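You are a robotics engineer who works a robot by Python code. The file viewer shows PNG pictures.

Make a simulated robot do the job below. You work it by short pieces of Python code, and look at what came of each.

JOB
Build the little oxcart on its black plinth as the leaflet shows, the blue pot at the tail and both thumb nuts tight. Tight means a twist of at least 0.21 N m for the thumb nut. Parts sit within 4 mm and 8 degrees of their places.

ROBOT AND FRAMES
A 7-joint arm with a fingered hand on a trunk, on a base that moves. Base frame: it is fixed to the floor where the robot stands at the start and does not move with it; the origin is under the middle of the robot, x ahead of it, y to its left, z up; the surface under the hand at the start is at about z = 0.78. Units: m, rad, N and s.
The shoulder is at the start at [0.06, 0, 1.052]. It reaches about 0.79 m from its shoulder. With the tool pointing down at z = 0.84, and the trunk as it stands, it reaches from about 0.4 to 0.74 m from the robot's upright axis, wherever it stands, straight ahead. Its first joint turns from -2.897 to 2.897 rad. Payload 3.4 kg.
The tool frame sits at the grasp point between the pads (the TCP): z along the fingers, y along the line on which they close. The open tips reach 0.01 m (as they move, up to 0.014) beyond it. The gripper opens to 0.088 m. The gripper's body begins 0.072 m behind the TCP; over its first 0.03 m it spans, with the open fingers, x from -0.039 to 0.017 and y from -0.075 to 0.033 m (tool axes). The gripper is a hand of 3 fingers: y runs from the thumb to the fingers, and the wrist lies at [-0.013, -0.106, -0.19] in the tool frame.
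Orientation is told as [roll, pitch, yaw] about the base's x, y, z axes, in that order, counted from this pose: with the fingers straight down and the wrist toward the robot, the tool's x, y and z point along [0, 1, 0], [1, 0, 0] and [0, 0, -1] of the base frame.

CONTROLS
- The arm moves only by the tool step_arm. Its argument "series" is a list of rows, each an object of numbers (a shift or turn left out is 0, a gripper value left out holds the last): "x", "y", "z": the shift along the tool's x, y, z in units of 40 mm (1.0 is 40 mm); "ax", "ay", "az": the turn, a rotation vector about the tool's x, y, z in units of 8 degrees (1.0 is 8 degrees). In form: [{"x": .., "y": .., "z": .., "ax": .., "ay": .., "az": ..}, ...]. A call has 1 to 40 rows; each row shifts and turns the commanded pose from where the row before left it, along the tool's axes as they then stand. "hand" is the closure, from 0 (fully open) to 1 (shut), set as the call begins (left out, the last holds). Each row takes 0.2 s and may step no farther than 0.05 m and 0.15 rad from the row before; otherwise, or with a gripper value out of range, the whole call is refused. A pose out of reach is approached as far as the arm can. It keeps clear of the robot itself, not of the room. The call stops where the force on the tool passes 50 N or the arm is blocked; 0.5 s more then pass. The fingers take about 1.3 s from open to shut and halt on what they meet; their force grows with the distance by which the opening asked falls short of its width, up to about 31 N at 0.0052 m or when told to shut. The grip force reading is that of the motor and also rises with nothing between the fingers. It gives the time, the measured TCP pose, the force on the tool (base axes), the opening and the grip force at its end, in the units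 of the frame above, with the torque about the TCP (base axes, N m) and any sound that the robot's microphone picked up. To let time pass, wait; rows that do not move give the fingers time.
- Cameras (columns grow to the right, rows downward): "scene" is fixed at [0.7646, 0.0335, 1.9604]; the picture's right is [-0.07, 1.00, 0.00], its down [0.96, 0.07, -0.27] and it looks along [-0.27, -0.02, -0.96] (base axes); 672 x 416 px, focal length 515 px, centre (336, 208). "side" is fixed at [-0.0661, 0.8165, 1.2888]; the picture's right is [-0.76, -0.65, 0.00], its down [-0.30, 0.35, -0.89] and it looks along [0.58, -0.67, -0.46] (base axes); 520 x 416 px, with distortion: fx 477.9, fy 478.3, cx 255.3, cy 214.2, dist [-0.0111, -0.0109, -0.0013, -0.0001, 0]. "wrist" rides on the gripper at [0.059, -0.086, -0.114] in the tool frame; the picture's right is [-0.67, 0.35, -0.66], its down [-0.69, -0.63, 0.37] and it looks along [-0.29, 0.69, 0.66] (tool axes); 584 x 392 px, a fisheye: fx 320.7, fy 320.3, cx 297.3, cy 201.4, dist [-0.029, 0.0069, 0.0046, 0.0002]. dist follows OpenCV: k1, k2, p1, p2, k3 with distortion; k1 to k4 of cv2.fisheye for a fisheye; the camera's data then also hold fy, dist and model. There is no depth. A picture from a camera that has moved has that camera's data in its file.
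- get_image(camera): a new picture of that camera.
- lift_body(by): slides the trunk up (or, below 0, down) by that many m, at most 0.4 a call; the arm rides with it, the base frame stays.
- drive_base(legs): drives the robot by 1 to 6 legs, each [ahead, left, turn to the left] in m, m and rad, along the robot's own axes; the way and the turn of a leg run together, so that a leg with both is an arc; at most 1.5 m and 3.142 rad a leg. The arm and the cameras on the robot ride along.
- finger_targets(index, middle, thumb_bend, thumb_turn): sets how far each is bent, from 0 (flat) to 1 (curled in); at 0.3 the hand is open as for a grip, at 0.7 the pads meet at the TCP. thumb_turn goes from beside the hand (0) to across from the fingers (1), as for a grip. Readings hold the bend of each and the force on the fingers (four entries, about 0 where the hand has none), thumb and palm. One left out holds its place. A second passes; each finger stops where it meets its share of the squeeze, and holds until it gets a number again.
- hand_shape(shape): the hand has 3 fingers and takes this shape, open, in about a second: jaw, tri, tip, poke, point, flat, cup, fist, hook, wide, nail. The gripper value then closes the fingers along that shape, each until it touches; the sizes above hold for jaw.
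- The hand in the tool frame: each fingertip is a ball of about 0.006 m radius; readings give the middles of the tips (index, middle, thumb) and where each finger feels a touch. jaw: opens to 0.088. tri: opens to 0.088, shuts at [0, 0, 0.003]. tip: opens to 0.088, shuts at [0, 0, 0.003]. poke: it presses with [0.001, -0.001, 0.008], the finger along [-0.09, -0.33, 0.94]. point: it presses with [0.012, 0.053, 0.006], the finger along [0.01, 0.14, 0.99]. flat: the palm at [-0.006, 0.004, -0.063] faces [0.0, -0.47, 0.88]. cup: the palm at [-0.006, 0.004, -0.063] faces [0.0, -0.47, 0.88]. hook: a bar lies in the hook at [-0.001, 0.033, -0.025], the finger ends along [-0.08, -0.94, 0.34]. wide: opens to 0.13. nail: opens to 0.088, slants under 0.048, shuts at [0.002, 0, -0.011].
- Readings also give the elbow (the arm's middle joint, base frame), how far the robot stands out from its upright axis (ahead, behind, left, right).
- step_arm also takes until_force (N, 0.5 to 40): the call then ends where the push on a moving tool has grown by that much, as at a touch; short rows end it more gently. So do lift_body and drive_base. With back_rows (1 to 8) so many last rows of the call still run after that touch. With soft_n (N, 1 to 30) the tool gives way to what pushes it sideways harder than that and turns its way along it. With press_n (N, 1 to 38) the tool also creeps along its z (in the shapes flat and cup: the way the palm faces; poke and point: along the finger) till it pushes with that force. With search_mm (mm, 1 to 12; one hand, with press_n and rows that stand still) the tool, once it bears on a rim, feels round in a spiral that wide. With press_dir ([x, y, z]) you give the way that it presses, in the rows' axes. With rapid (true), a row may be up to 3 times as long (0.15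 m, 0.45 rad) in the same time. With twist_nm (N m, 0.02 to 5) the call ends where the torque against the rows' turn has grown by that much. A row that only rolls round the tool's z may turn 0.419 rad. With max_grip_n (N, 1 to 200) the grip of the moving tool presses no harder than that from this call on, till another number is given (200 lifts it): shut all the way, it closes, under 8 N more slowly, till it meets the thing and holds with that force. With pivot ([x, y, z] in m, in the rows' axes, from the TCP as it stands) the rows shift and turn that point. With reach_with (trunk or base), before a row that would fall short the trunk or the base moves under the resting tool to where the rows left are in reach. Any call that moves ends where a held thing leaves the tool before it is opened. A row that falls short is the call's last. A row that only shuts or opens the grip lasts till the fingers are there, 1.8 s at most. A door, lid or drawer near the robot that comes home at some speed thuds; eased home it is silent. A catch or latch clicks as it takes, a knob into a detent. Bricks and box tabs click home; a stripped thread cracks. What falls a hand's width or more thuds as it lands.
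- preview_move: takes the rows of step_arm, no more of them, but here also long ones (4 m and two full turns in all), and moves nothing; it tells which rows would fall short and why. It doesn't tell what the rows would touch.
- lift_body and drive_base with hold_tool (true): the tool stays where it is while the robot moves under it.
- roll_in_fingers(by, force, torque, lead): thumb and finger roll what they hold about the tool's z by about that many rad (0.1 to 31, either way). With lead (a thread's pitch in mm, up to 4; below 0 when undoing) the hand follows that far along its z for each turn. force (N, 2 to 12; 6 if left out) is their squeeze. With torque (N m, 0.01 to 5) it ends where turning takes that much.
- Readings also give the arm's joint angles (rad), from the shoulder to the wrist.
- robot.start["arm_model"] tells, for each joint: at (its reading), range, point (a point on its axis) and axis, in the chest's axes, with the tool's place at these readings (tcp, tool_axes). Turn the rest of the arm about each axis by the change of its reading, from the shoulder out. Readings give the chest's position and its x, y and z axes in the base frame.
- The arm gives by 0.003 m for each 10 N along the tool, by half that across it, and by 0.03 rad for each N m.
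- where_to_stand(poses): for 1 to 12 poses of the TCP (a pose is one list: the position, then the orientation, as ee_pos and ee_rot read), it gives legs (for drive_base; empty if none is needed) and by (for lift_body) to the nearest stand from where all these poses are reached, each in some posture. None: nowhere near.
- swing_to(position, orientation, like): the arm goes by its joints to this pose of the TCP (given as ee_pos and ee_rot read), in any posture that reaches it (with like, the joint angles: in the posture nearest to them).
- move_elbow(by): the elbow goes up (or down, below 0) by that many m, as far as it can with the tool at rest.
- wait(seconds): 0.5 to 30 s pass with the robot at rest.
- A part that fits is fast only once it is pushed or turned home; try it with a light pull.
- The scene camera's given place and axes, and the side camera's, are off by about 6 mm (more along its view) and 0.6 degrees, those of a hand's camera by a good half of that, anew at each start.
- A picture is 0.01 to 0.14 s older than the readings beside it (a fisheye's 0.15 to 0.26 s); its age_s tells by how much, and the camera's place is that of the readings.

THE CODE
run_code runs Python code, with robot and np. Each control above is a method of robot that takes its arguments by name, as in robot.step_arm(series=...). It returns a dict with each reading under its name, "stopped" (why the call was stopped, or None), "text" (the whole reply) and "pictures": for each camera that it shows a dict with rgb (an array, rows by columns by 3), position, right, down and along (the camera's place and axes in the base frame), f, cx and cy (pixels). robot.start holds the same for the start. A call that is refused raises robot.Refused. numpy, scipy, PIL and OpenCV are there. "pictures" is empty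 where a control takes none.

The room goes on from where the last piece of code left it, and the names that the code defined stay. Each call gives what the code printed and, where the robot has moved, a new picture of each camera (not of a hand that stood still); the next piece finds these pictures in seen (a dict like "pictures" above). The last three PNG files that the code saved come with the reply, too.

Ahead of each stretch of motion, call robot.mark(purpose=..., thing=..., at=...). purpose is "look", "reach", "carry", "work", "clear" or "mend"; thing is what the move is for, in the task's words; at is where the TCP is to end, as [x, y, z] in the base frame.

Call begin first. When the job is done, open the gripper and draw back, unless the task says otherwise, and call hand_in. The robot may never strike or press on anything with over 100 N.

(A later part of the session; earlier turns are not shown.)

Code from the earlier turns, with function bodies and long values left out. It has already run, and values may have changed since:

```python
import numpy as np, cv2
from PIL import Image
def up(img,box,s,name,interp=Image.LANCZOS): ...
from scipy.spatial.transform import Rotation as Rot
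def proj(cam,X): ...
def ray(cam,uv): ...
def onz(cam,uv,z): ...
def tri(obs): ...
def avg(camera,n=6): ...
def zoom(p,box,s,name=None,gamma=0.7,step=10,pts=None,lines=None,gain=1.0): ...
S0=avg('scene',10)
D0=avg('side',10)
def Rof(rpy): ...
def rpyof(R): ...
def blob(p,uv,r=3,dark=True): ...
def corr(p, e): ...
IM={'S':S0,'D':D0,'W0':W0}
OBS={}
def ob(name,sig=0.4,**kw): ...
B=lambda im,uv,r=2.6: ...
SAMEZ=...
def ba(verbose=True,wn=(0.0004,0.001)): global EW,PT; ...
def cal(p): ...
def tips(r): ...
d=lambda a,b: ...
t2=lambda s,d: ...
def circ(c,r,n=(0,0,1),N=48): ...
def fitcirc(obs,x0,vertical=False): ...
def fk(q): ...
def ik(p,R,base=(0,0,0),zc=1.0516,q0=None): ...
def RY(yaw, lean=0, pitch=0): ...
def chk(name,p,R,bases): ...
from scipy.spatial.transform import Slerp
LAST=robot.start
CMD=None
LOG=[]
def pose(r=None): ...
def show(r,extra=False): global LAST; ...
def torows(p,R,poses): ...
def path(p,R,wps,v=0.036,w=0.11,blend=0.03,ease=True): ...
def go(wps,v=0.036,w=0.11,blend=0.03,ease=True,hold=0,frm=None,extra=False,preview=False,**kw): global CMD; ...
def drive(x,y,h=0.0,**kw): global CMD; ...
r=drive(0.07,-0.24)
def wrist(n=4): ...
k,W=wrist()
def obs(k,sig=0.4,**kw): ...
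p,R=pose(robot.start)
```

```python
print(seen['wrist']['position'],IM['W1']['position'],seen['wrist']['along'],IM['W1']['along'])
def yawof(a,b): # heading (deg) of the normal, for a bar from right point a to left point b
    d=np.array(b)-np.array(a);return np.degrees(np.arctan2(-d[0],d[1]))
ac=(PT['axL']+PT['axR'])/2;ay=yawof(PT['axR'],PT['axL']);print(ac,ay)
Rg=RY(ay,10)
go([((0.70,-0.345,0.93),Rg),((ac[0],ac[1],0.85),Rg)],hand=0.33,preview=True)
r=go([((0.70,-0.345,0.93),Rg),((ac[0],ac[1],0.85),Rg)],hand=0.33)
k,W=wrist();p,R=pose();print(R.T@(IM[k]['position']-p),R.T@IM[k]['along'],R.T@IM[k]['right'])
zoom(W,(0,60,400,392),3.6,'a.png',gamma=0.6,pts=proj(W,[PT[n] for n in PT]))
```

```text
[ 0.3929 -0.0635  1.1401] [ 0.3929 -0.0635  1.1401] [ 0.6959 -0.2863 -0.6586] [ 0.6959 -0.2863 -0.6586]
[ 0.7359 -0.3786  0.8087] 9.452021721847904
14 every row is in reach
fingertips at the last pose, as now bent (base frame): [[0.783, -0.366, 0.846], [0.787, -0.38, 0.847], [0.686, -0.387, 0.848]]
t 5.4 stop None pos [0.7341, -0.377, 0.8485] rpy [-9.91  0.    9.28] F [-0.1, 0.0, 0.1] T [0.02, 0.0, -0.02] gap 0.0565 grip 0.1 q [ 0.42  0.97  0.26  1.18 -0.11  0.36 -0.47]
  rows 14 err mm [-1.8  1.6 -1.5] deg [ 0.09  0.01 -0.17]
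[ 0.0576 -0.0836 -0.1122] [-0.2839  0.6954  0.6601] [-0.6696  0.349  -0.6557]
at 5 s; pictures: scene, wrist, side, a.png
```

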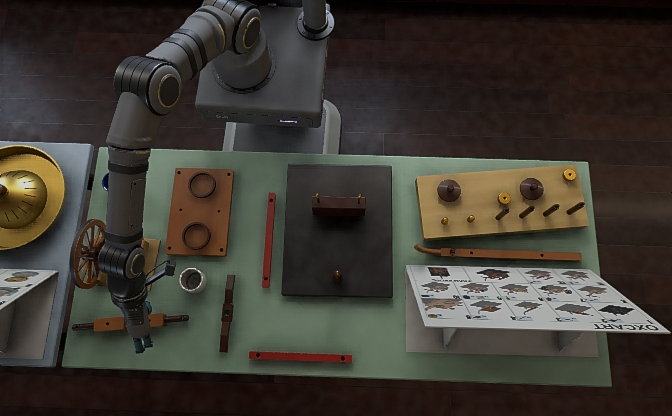

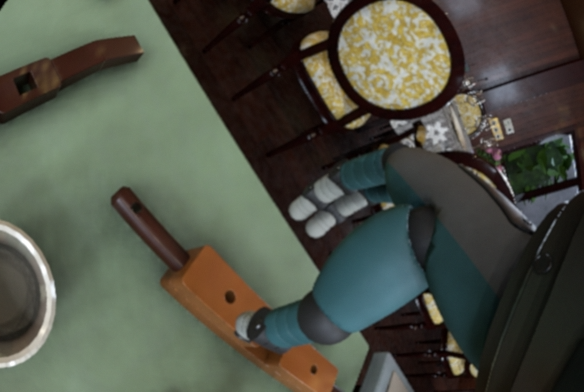

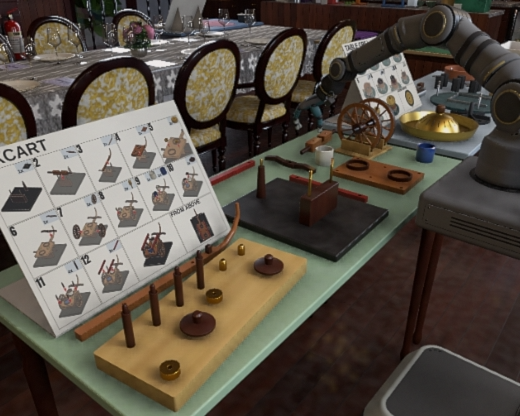

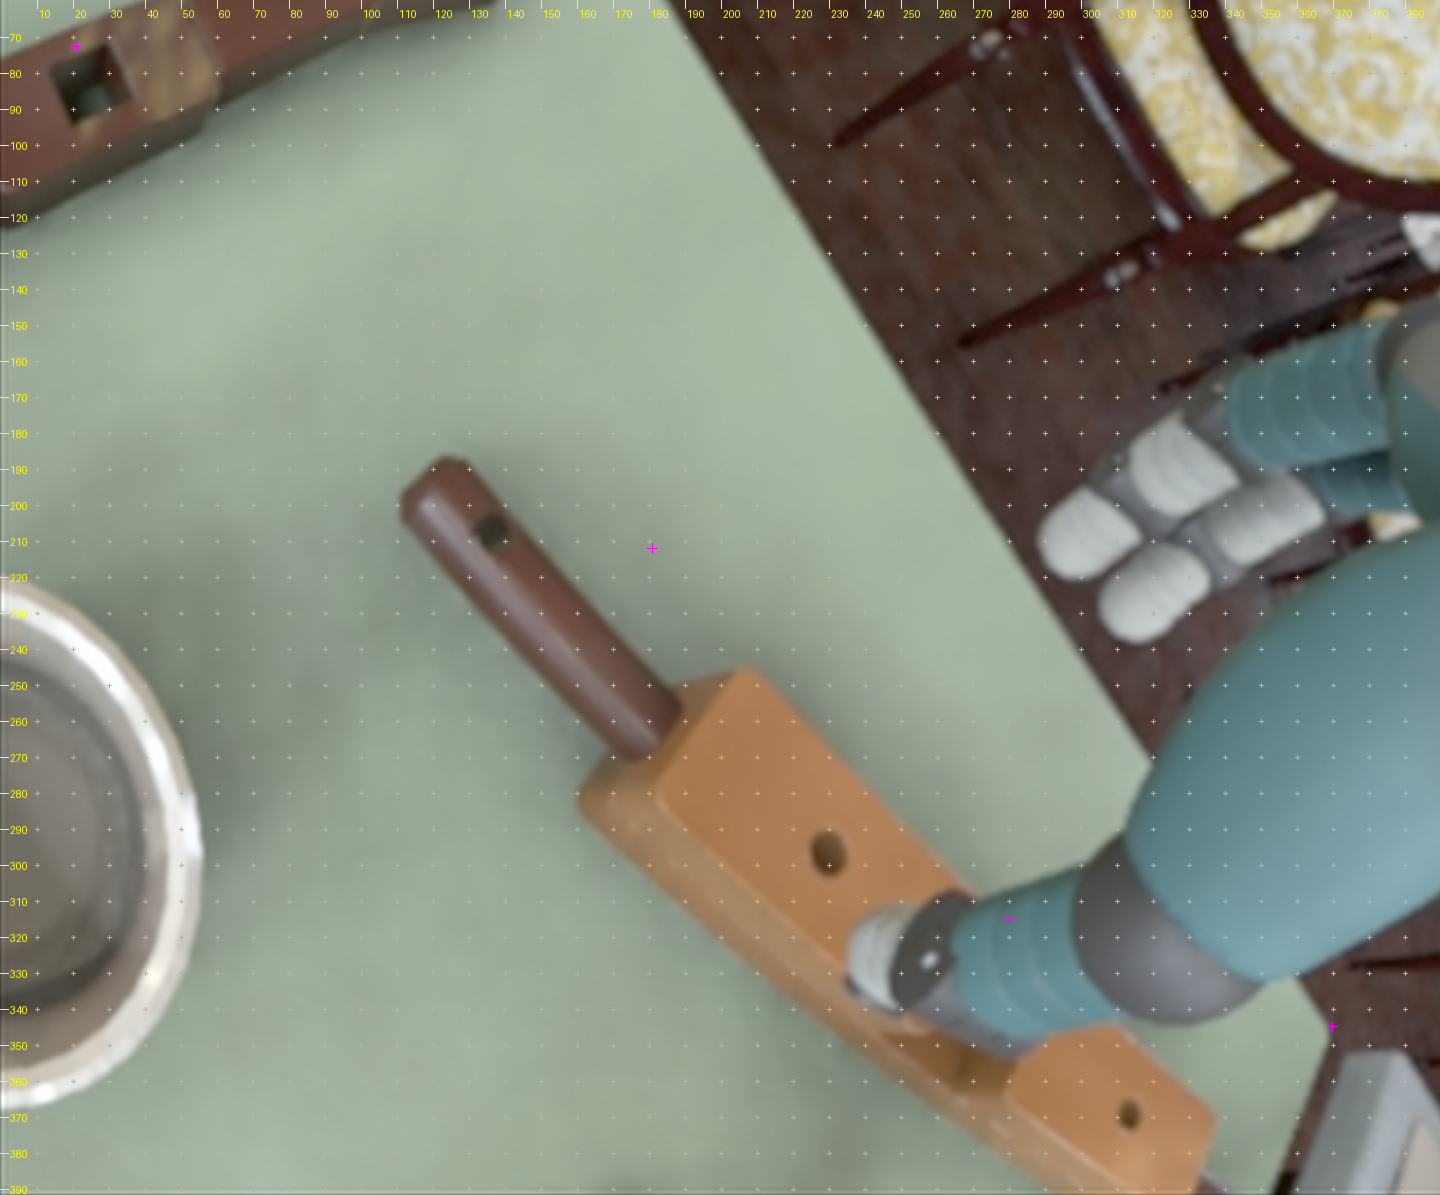

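```python
print(r['text'])
S1=avg('scene',6);D1=avg('side',6)
zoom(S1,(55,200,285,380),6.5,'a.png',gamma=0.6)
zoom(D1,(260,85,410,185),10,'b.png',gamma=0.6)
df=np.abs(S1['f32']-S0['f32']).max(2);Image.fromarray(np.clip(df*5,0,255).astype(np.uint8)).resize((1344,832)).save('c.png')
```

```text
time_s: 5.4
ee_pos: [0.7341, -0.377, 0.8485]
ee_rot: [-0.173, 0.0, 0.162]
contact_force: [-0.1, 0.0, 0.1]
torque: [0.02, 0.0, -0.02]
finger_gap: 0.0565
grip_force: 0.1
shape: jaw
bend: [0.43, 0.43, 0.45, 0.99]
finger forces: [0.0, 0.0, 0.1, 0.0, 0.1, 0.0]
fingertips: [[0.0043, 0.0352, 0.0023], [-0.0088, 0.0349, 0.0024], [0.0, -0.0361, 0.0017]]
joint angles: [0.417, 0.974, 0.257, 1.175, -0.113, 0.361, -0.469]
elbow: [0.3506, -0.3321, 1.172]
joints allow a turn about the tool's z of: [1.571, -0.698]
trunk travel left (down, up): [-0.525, 0.065]
robot x, y, heading: [0.0708, -0.2434, -0.0]
stands out: [0.725, 0.269, 0.277, 0.277]
chest position: [0.0718, -0.2412, 1.0514]
chest axes: [[1.0, -0.0001, -0.0001], [0.0001, 1.0, -0.0002], [0.0001, 0.0002, 1.0]]
at 5 s; pictures: a.png, b.png, c.png
```

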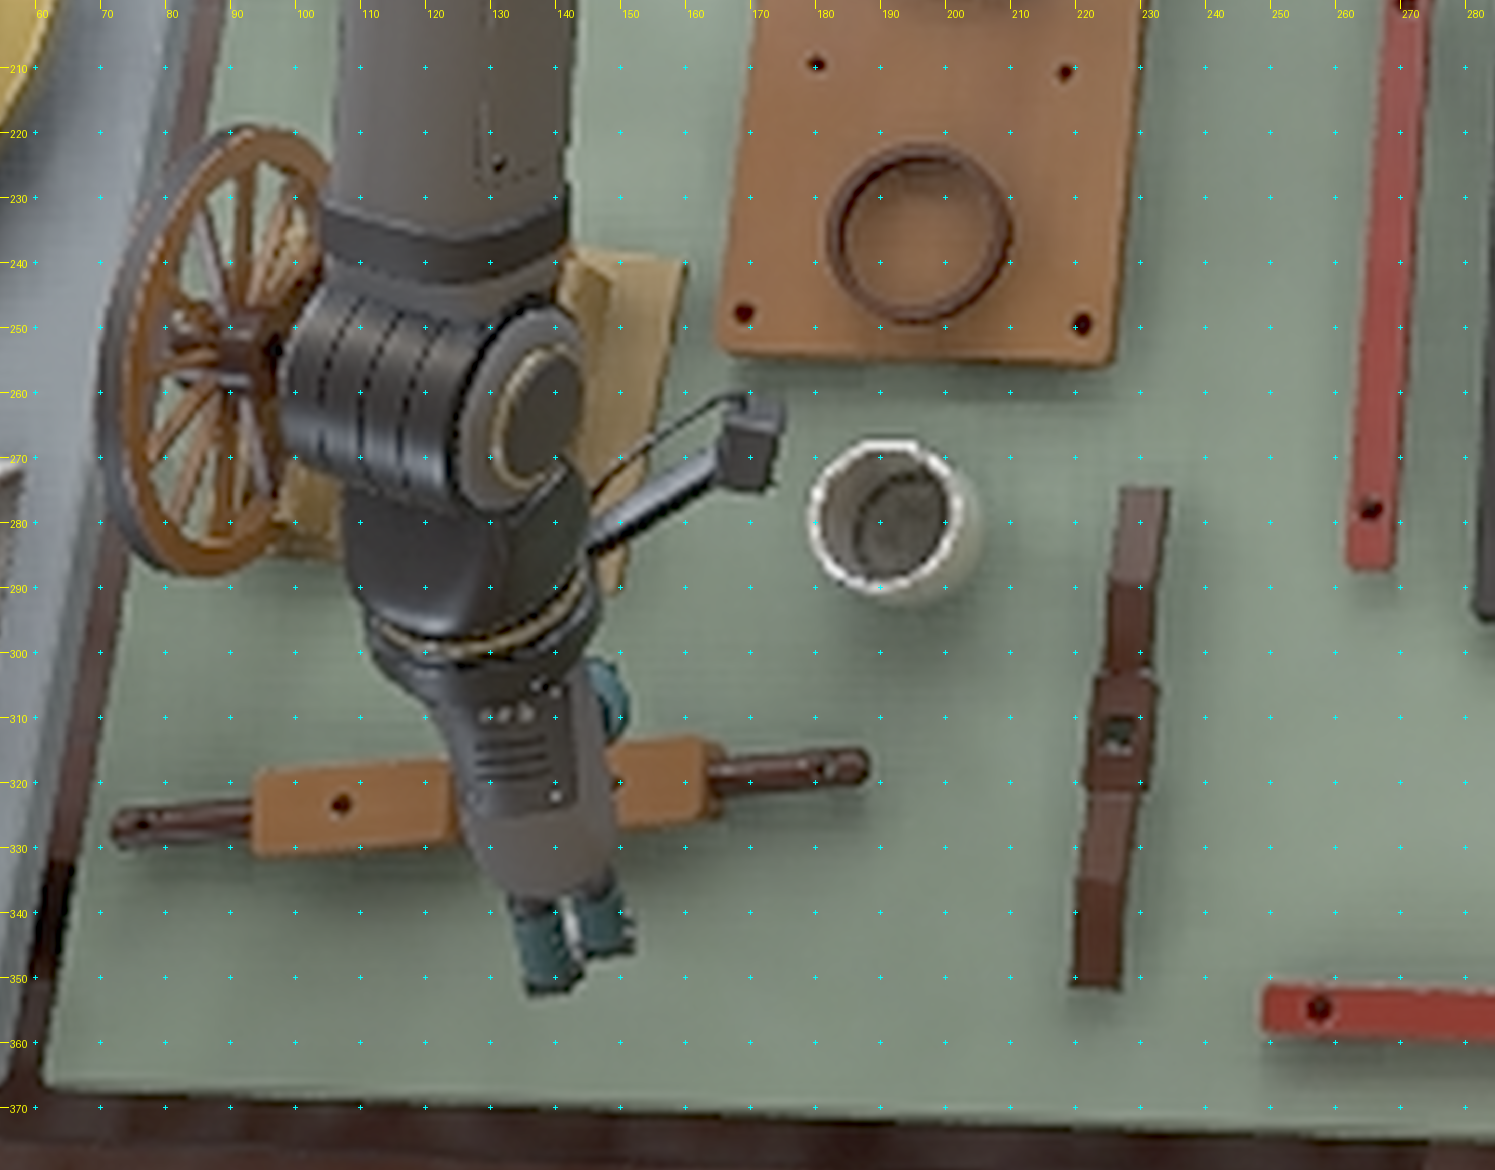

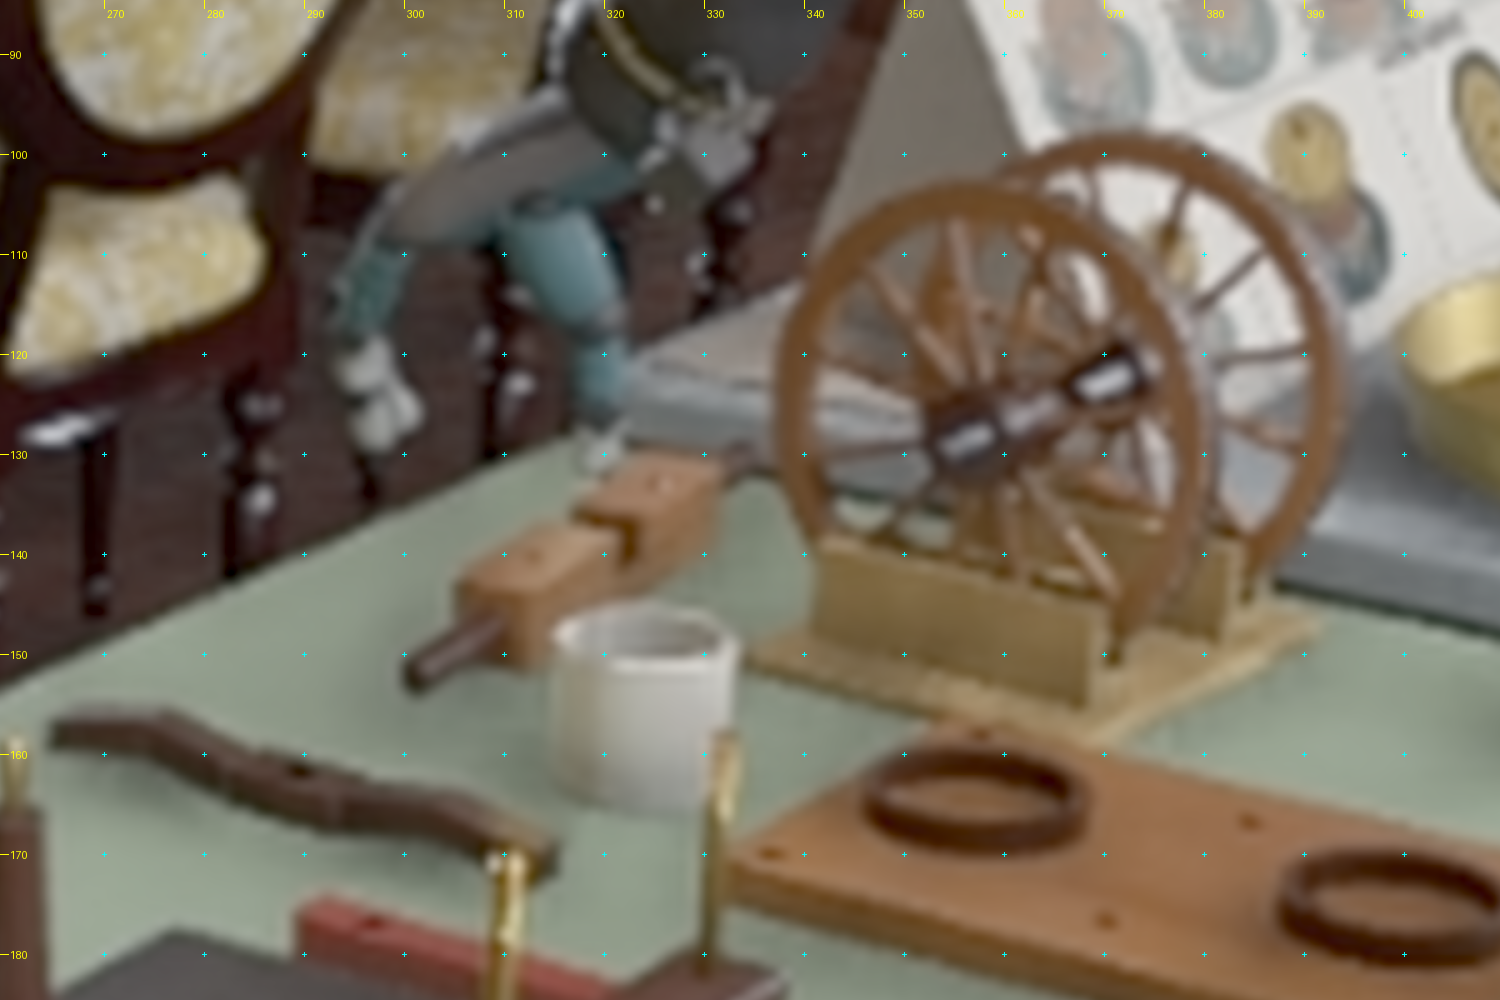

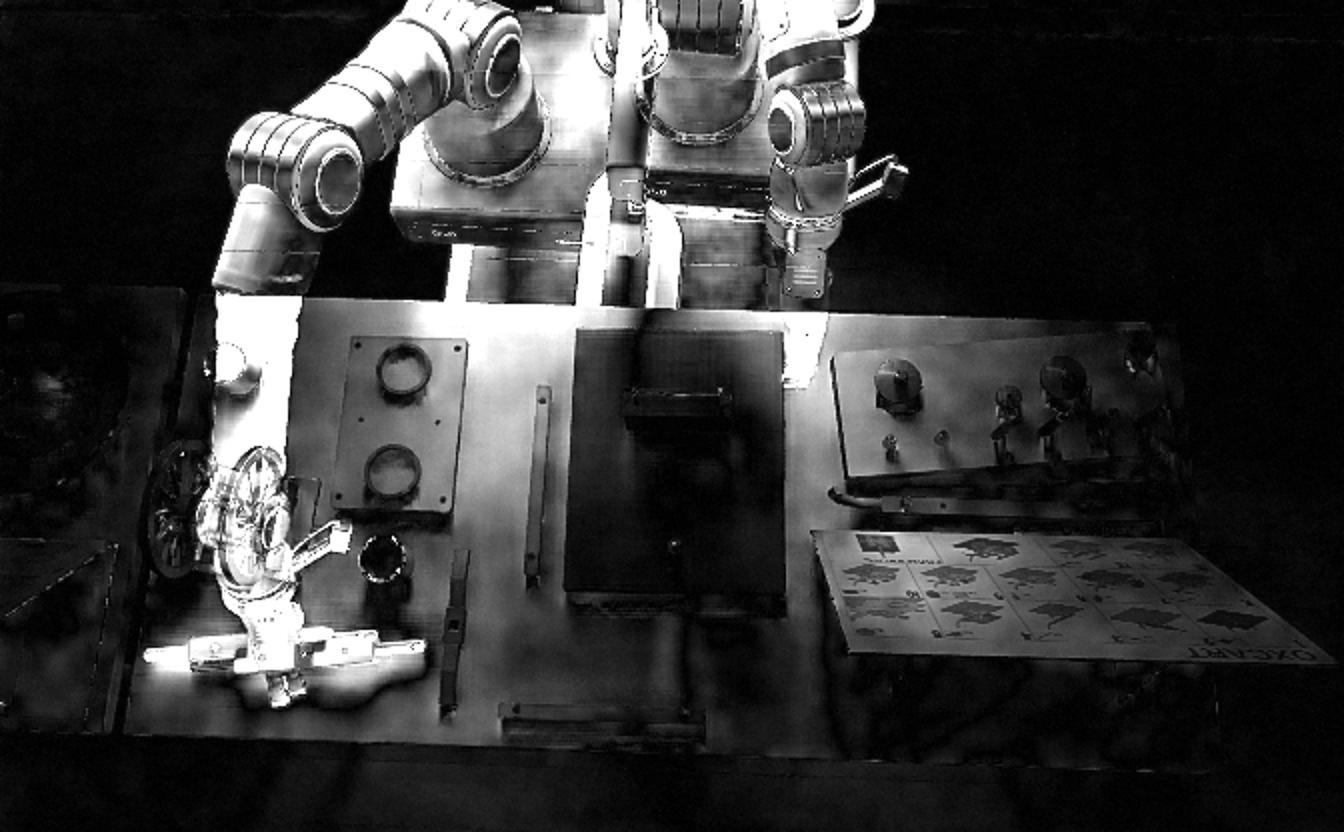

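```python
IM['S1']=S1;IM['D1']=D1
obs('S1',0.3,ax2R=(107.2,323.3,2.6),spR=(76.5,326.3),spL=(183,318))
obs('D1',0.4,ax2R=(325.5,132.8),ax2L=(312.7,140))
obs('W2',0.4,ax2R=(313.4,369.3,6),ax2L=(229.7,296.6,9),spL=(136,207))
obs('W2',1.5,yoke=(24.5,81.5),tab2=(369.5,348))
OBS['yoke']={k:(v[0],max(v[1],1.0)) for k,v in OBS['yoke'].items()}
OBS['spL']['S1']=(OBS['spL']['S1'][0],1.0)
SAMEZ[2]=['axR','axL','ax2R','ax2L'];SAMEZ.append(['spL','spR'])
C=ba(['sLt','sRt','post','axL','axR','ax2L','ax2R','spL','spR','yoke','tab2','r1a','dkL'],wn=(0.0008,0.002));print(EW)
print(d('ax2L','ax2R'),d('sLt','sRt'),d('spL','spR'))
W=C['W2']
z=PT['ax2L'][2]
print([np.round(onz(W,u,z)[0],4) for u in [(182,279.5),(208,244.5),(280,361),(337.5,369)]])
print('bottom corner',[onz(W,(160,283),zz)[0] for zz in (0.779,0.781,0.783)])
print('notch floor',[onz(W,(265,364),zz)[0] for zz in (0.793,0.795,0.797)],onz(W,(279.5,361),z),onz(W,(244,346),z))
```

```text
cost 29.3 n 164
S [-4.5 -1.3  4.7] [ 0.08 -0.3  -0.19] sd [2.7 2.9 2.9] [0.16 0.14 0.11]
D [ 2.9 -4.4 -1.7] [-0.3   0.05  0.05] sd [1.9 1.8 3.2] [0.11 0.11 0.12]
W [ 1.3 -0.4  0.3] [-0.17 -0.07 -0.12] sd [0.9 0.9 1.1] [0.13 0.14 0.13]
dkL [ 0.4622 -0.2757  0.7925] [1.1 1.5 1.5] {'S': [0.0, -0.2], 'D': [0.2, -0.1], 'W1': [0.1, -0.2]}
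r1a [ 0.4268 -0.1554  0.7925] [1.  1.2 1.4] {'S': [0.2, -0.2], 'D': [-0.1, 0.2], 'W1': [0.1, -0.0]}
axR [ 0.7452 -0.4259  0.8062] [1.7 2.1 1.8] {'S': [-0.0, 0.0], 'D': [0.1, 0.2]}
axL [ 0.7305 -0.3375  0.8062] [1.6 1.8 1.8] {'S': [-0.1, -0.1], 'D': [-0.3, -0.0]}
yoke [ 0.6941 -0.2259  0.7894] [1.5 1.4 1.9] {'S': [0.2, 0.2], 'D': [-0.3, 0.6], 'W1': [0.2, 1.4], 'W2': [0.2, -0.7]}
sLt [0.4381 0.0496 0.92  ] [0.9 0.9 1.1] {'S': [-0.1, 0.2], 'D': [0.0, 0.3]}
sRt [ 0.4427 -0.0401  0.9199] [0.9 0.9 1.1] {'S': [0.2, 0.0], 'D': [-0.0, -0.4], 'W0': [-0.0, -0.6], 'W1': [0.1, -0.1]}
post [0.5994 0.0137 0.8951] [1.1 1.  1.3] {'S': [-0.2, 0.1], 'D': [0.3, 0.1], 'W0': [-0.1, 0.1], 'W1': [0.1, -0.3]}
tab2 [ 0.835  -0.5772  0.7784] [2.6 3.2 2.5] {'S': [-0.5, -0.7], 'D': [0.1, -0.1], 'W2': [-0.4, -1.9]}
ax2R [ 0.7385 -0.4789  0.8062] [1.7 2.3 1.8] {'S1': [0.3, 0.3], 'D1': [-0.2, -0.3], 'W2': [0.0, 0.3]}
spR [ 0.7491 -0.5495  0.7973] [1.9 3.1 4.2] {'S1': [-0.0, -0.0]}
spL [ 0.7142 -0.3197  0.7973] [2.3 1.2 4.2] {'S1': [-0.6, 0.2], 'W2': [-0.0, -0.0]}
ax2L [ 0.7242 -0.3893  0.8062] [1.5 1.5 1.8] {'D1': [0.6, 0.2], 'W2': [0.0, -0.1]}
{'W0': array([-0.0007, -0.0005,  0.0001,  0.0002, -0.0011,  0.001 ]), 'W1': array([ 0.0006,  0.0005,  0.0004, -0.0007,  0.0005, -0.0021]), 'W2': array([ 0.0003, -0.0001, -0.0005, -0.0003,  0.0002,  0.0003])}
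90.8 89.8 232.4
[array([ 0.7076, -0.3623,  0.8062]), array([ 0.7334, -0.3588,  0.8062]), array([ 0.7228, -0.4465,  0.8062]), array([ 0.7568, -0.5047,  0.8062])]
bottom corner [array([ 0.7072, -0.3631,  0.779 ]), array([ 0.7065, -0.3626,  0.781 ]), array([ 0.7057, -0.362 ,  0.783 ])]
notch floor [array([ 0.7198, -0.4483,  0.793 ]), array([ 0.7188, -0.4466,  0.795 ]), array([ 0.7178, -0.445 ,  0.797 ])] [[ 0.7225 -0.4461  0.8062]] [[ 0.7109 -0.4167  0.8062]]
at 5 s; pictures: none, as the robot has not moved
```

```python
S,D=C['S'],C['D']
def handmodel(gap=0.056):
    h=gap/2+0.007
    sp=[((0.0045,h,0.002),0.007),((-0.009,h,0.002),0.007),((0,-h,0.002),0.008)]
    for t in np.linspace(0,1,5):
        for x in (0.004,-0.013): sp.append(((x,(1-t)*(h+0.004)+t*0.028,-0.01-0.06*t),0.010))
        sp.append(((0.003,(1-t)*(-h-0.004)+t*(-0.036),-0.01-0.07*t),0.011+0.006*t))
        sp.append(((-0.011,0.018-0.06*t,-0.078-0.032*t),0.022+0.005*t))
        sp.append(((-0.013,-0.055-0.051*t,-0.122-0.068*t),0.035))
    sp+=[((-0.013,-0.106,-0.19),0.05),((0.063,-0.094,-0.122),0.02),((0.035,-0.07,-0.122),0.008)]
    return np.array([s[0] for s in sp]),np.array([s[1] for s in sp])
def drawhand(cam,p,R,gap):
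    X,rad=handmodel(gap);X=p+X@R.T
    return [proj(cam,circ(x,r_,x-cam['position'],24)) for x,r_ in zip(X,rad)]
p,R=pose()
zoom(cal(S1),(85,225,195,365),8,'a.png',gamma=0.6,lines=drawhand(S,p,R,0.056))
zoom(cal(D1),(280,45,390,145),10,'b.png',gamma=0.6,lines=drawhand(D,p,R,0.056))
p0,R0_=pose(robot.start)
zoom(D0,(260,0,430,145),8,'c.png',gamma=0.6,lines=drawhand(D,p0,R0_,0.088))
def clear(p,R,pts,gap=0.056):
    X,rad=handmodel(gap);X=np.array(p)+X@R.T
    dd=np.linalg.norm(X[:,None]-pts[None],axis=2).min(1)-rad;i=dd.argmin();return round(dd[i]*1000,1),i
wh1=np.vstack([circ((0.6008,y,0.86),r_,(0.03,1,0)) for y in (-0.437,-0.448) for r_ in (0.075,0.06,0.04)])
pot=circ((0.631,-0.307,0.828),0.026)
ac=(PT['ax2L']+PT['ax2R'])/2;ay=yawof(PT['ax2R'],PT['ax2L']);u=np.array([-np.sin(np.radians(ay)),np.cos(np.radians(ay)),0]);print(ac,ay)
for off,lean in [(0,10),(0,20),(0,25),(0.024,10),(0.024,15),(0.024,20),(0.024,25)]:
    g=ac+off*u;g[2]=0.795;print(off,lean,clear(g,RY(ay,lean),wh1),clear(g,RY(ay,lean),pot))
```

```text
[ 0.7314 -0.4341  0.8062] 9.051147333961982
0 10 (np.float64(-14.6), np.int64(7)) (np.float64(63.4), np.int64(29))
0 20 (np.float64(-5.4), np.int64(7)) (np.float64(42.5), np.int64(29))
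0 25 (np.float64(2.5), np.int64(7)) (np.float64(31.9), np.int64(29))
0.024 10 (np.float64(-2.5), np.int64(7)) (np.float64(57.0), np.int64(29))
0.024 15 (np.float64(6.1), np.int64(7)) (np.float64(48.6), np.int64(29))
0.024 20 (np.float64(15.3), np.int64(7)) (np.float64(40.2), np.int64(29))
0.024 25 (np.float64(24.7), np.int64(7)) (np.float64(31.7), np.int64(29))
at 5 s; pictures: a.png, b.png, c.png
```

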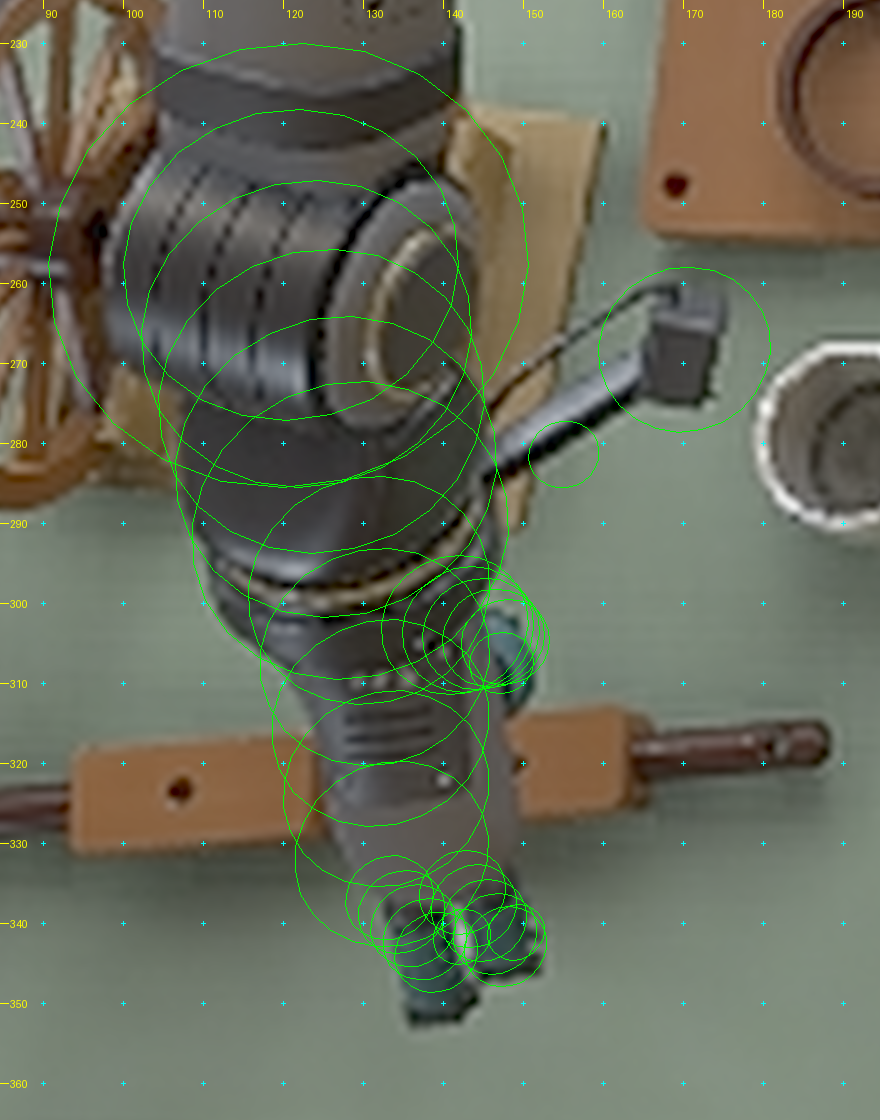

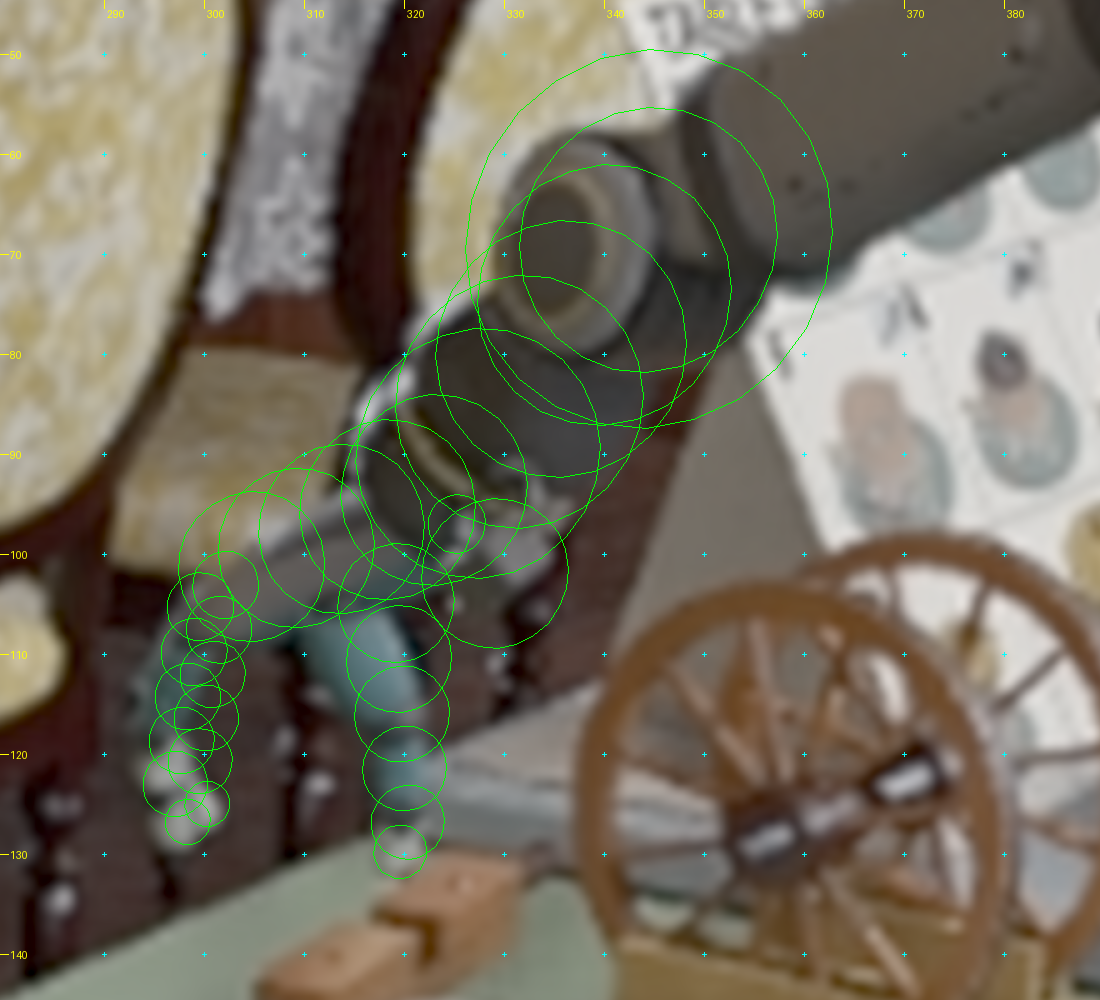

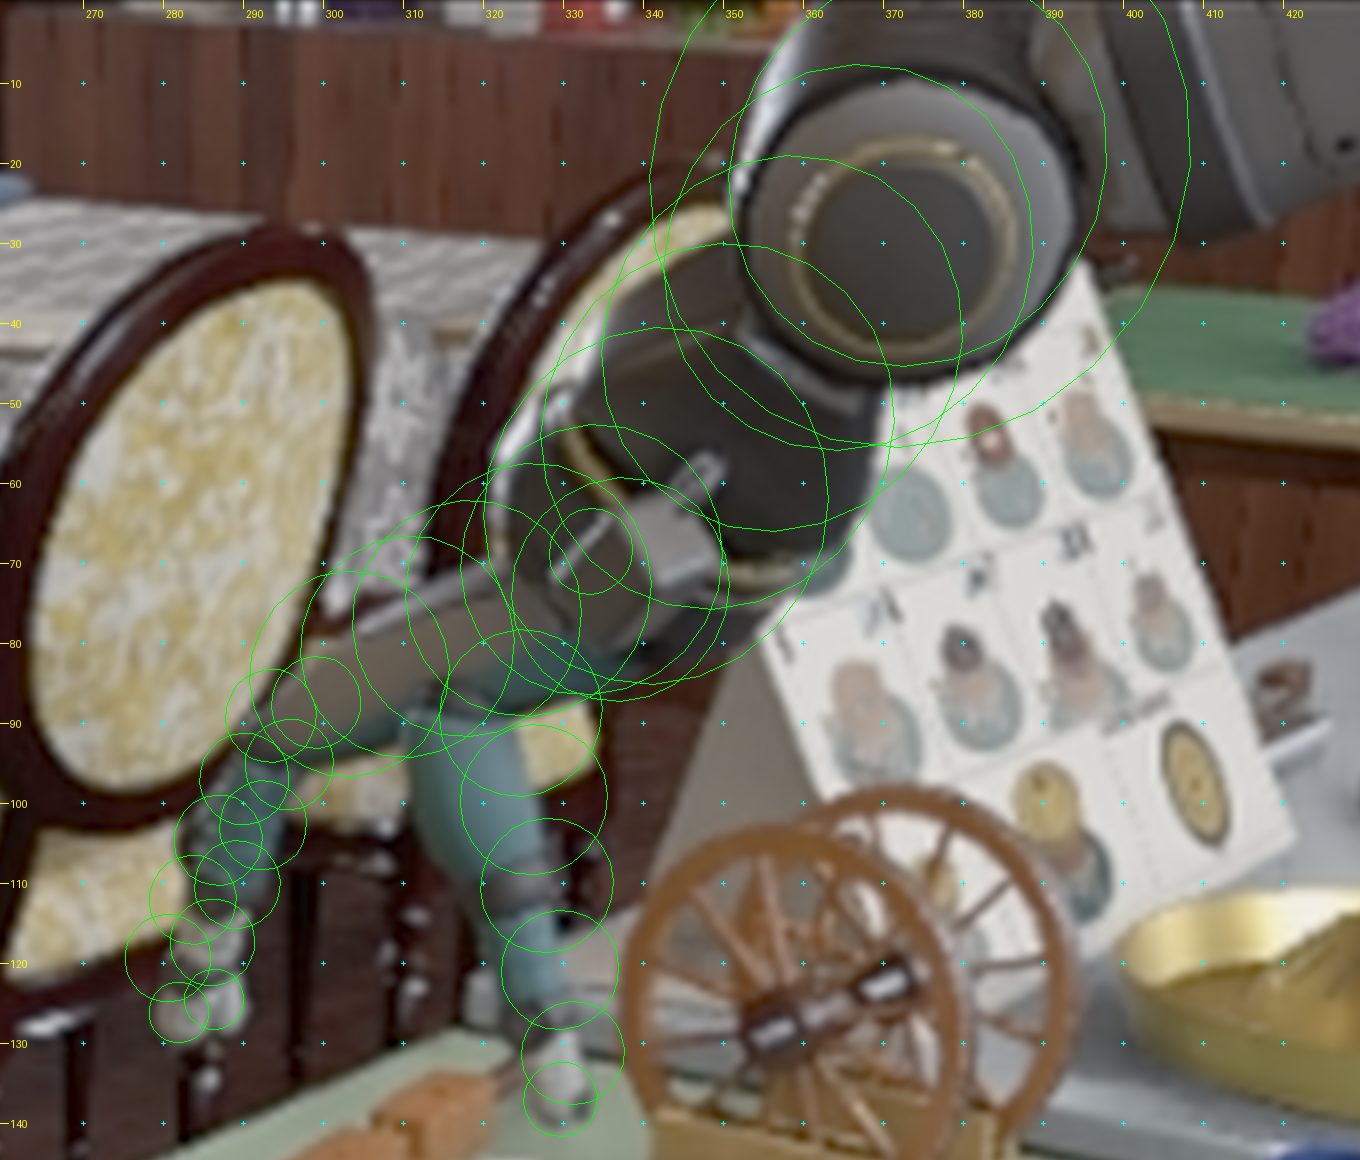

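```python
g=ac+0.024*u;g[2]=0.7955;Rg=RY(ay,20)
wps=[(g+[0,0,0.03],Rg),(g,Rg)]
print([clear(a,b,wh1)[0] for a,b in path(*CMD,wps,v=0.015,blend=0.012)])
robot.mark(purpose='reach',thing='axle beam',at=g.tolist())
r=go(wps,v=0.015,blend=0.012)
k,W=wrist();p,R=pose();print(R.T@(IM[k]['position']-p))
zoom(W,(60,100,460,392),3.6,'a.png',gamma=0.6,pts=proj(W,[PT[n] for n in ('ax2L','ax2R','spL','spR')]))
print(tips(r))
```

```text
[np.float64(47.6), np.float64(40.1), np.float64(30.7), np.float64(24.0), np.float64(18.7), np.float64(16.2), np.float64(15.4)]
t 7.1 stop None pos [0.7274, -0.4104, 0.7938] rpy [-20.11   0.06   9.17] F [-0.2, -0.1, -0.6] T [-0.01, -0.02, 0.01] gap 0.0565 grip 0.0 q [ 0.3   1.05  0.04  1.23 -0.19  0.15 -0.39]
  rows 7 err mm [-0.2 -0.  -1.7] deg [-0.12  0.04  0.12]
[ 0.0601 -0.084  -0.1138]
[[ 0.7616 -0.4016  0.7901]
 [ 0.7633 -0.4138  0.7945]
 [ 0.6919 -0.4167  0.7922]]
at 7 s; pictures: scene, wrist, side, a.png
```

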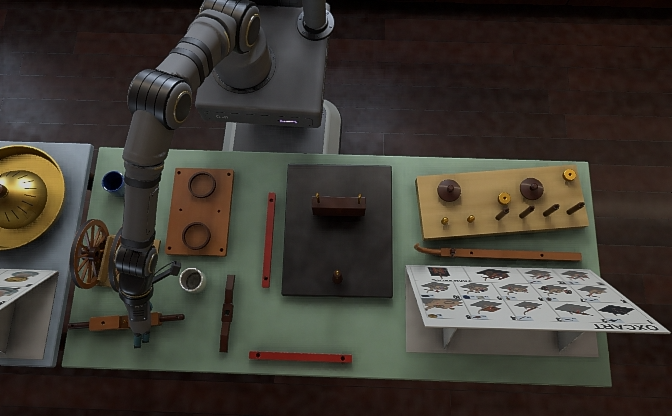

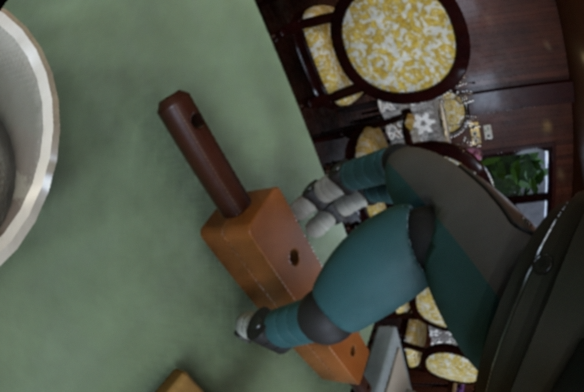

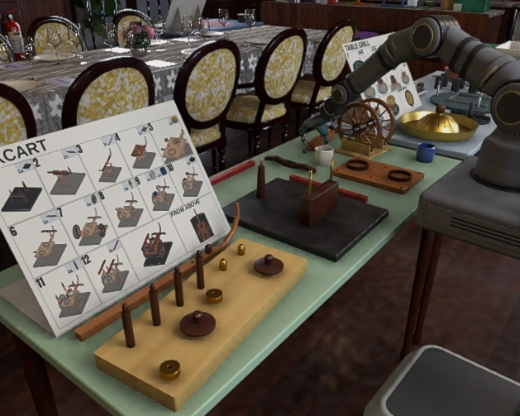

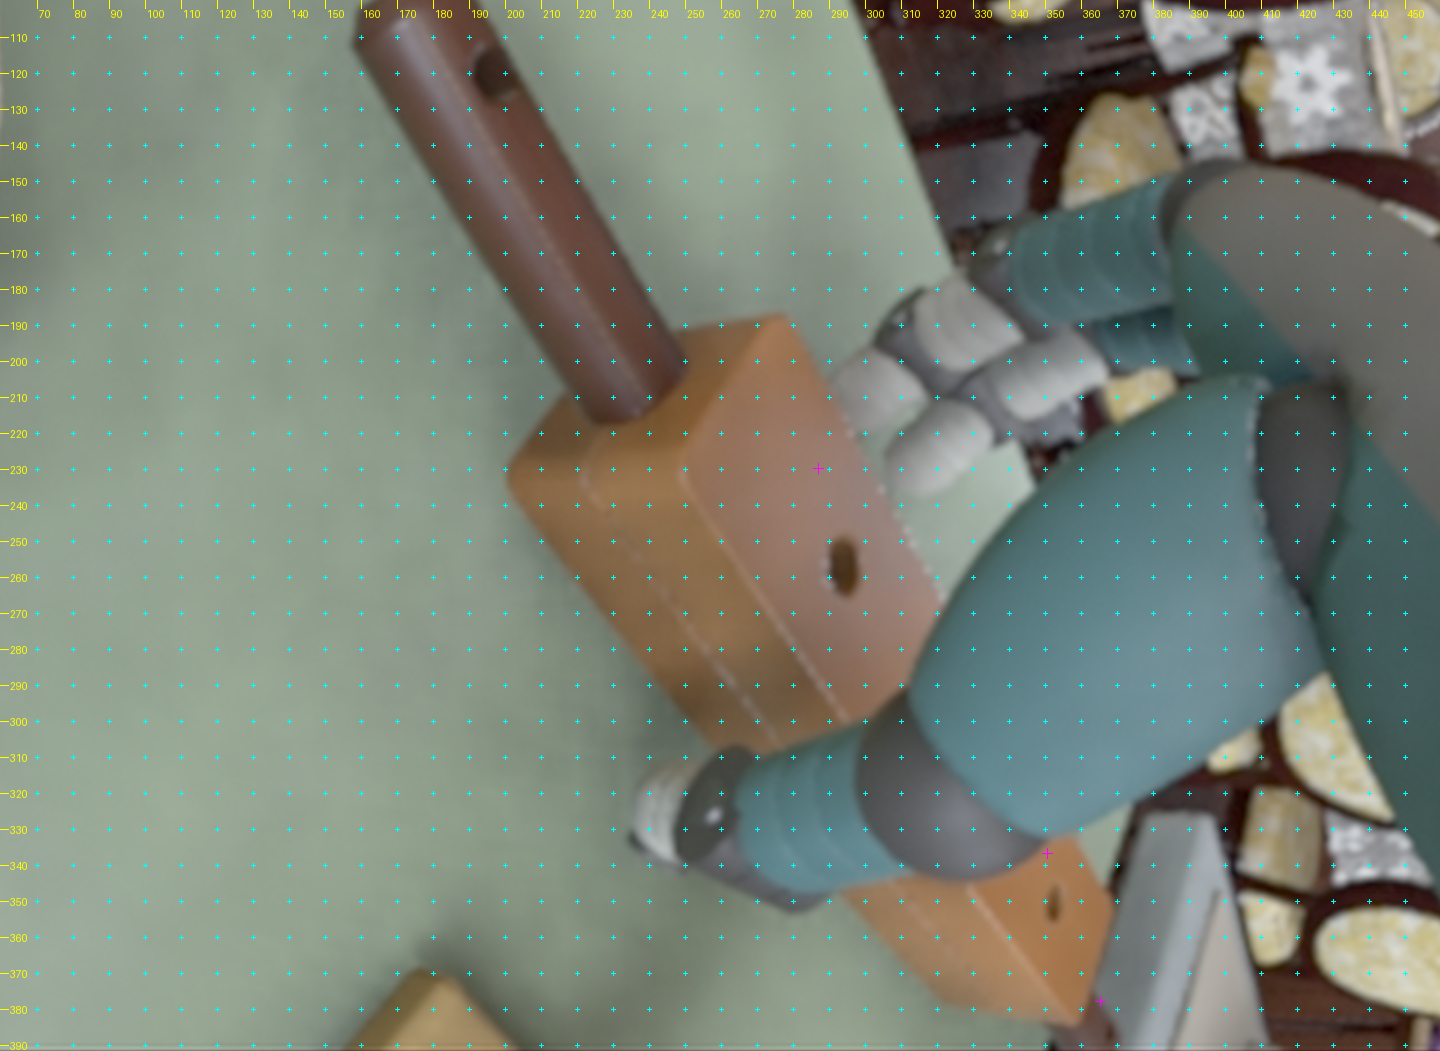

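```python
S2=avg('scene',6);IM['S2']=S2
z=0.8062
hL=onz(W,blob(W,(294,257),10),z)[0];hR=onz(W,(352.5,351),z)[0];print(hL,hR,np.linalg.norm(hL-hR),yawof(hR,hL))
print(onz(cal(S2),blob(S2,(103,323),2.6),z))
zoom(S2,(55,290,205,365),10,'a.png',gamma=0.6)
print(r['text'])
```

```text
[ 0.721  -0.4014  0.8062] [ 0.7346 -0.4888  0.8062] 0.08840180743322672 8.823845105729704
[[ 0.7365 -0.4899  0.8062]]
time_s: 7.1
ee_pos: [0.7274, -0.4104, 0.7938]
ee_rot: [-0.351, 0.001, 0.16]
contact_force: [-0.2, -0.1, -0.6]
torque: [-0.01, -0.02, 0.01]
finger_gap: 0.0565
grip_force: 0.0
shape: jaw
bend: [0.43, 0.43, 0.45, 0.99]
finger forces: [0.1, 0.0, 0.0, 0.0, 0.0, 0.0]
fingertips: [[0.0043, 0.0352, 0.0023], [-0.0088, 0.0349, 0.0024], [0.0, -0.0361, 0.0017]]
joint angles: [0.297, 1.049, 0.045, 1.227, -0.187, 0.148, -0.391]
elbow: [0.3618, -0.3127, 1.1529]
joints allow a turn about the tool's z of: [1.571, -0.698]
trunk travel left (down, up): [-0.525, 0.065]
robot x, y, heading: [0.0708, -0.2434, -0.0]
stands out: [0.716, 0.269, 0.277, 0.277]
chest position: [0.0719, -0.2412, 1.0514]
chest axes: [[1.0, -0.0001, -0.0002], [0.0001, 1.0, -0.0002], [0.0002, 0.0002, 1.0]]
at 7 s; pictures: a.png
```

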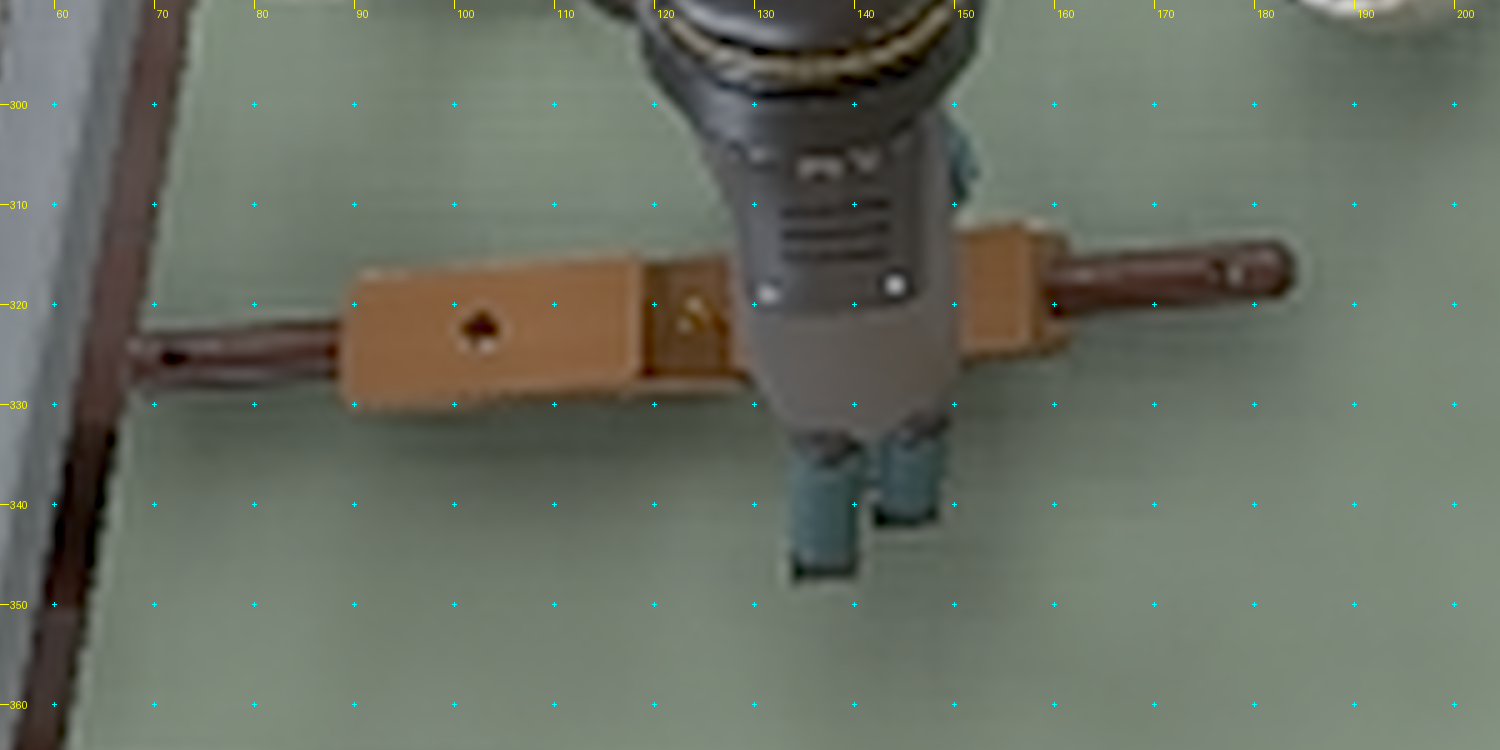

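```python
g2=CMD[0]+np.array([-0.003,-0.013,0.0]);Rg=RY(9.0,25)
print(clear(g2,Rg,wh1),clear(g2,Rg,pot))
robot.mark(purpose='reach',thing='axle beam',at=g2.tolist())
r=go([(g2,Rg)],v=0.008,w=0.05)
k,W=wrist();hL=onz(W,blob(W,proj(W,(0.721,-0.4014,0.8062))[0],11),z)[0];print(k,hL)
assert np.linalg.norm(hL[:2]-[0.721,-0.4014])<0.003
def hand(h,n=1,extra=False,**kw):
    return show(robot.step_arm(series=[{'x':0.0}]*n,hand=h,**kw),extra)
r=hand(1.0,extra=True)
k,W=wrist()
zoom(W,(100,40,460,392),3.6,'a.png',gamma=0.6)
```

```text
(np.float64(11.5), np.int64(7)) (np.float64(31.5), np.int64(29))
t 8.5 stop None pos [0.725, -0.4221, 0.7946] rpy [-24.64   0.     9.11] F [0.1, 0.0, 0.2] T [0.03, -0.02, -0.02] gap 0.0565 grip 0.1 q [ 0.22  1.04 -0.08  1.27 -0.19  0.08 -0.35]
  rows 4 err mm [ 0.4  1.3 -0.9] deg [0.36 0.06 0.11]
W4 [ 0.7244 -0.404   0.8062]
Traceback (most recent call last):
  File "code19", line 7, in <module>
    assert np.linalg.norm(hL[:2]-[0.721,-0.4014])<0.003
           ^^^^^^^^^^^^^^^^^^^^^^^^^^^^^^^^^^^^^^^^^^^^
AssertionError
at 8 s; pictures: scene, wrist, side
```

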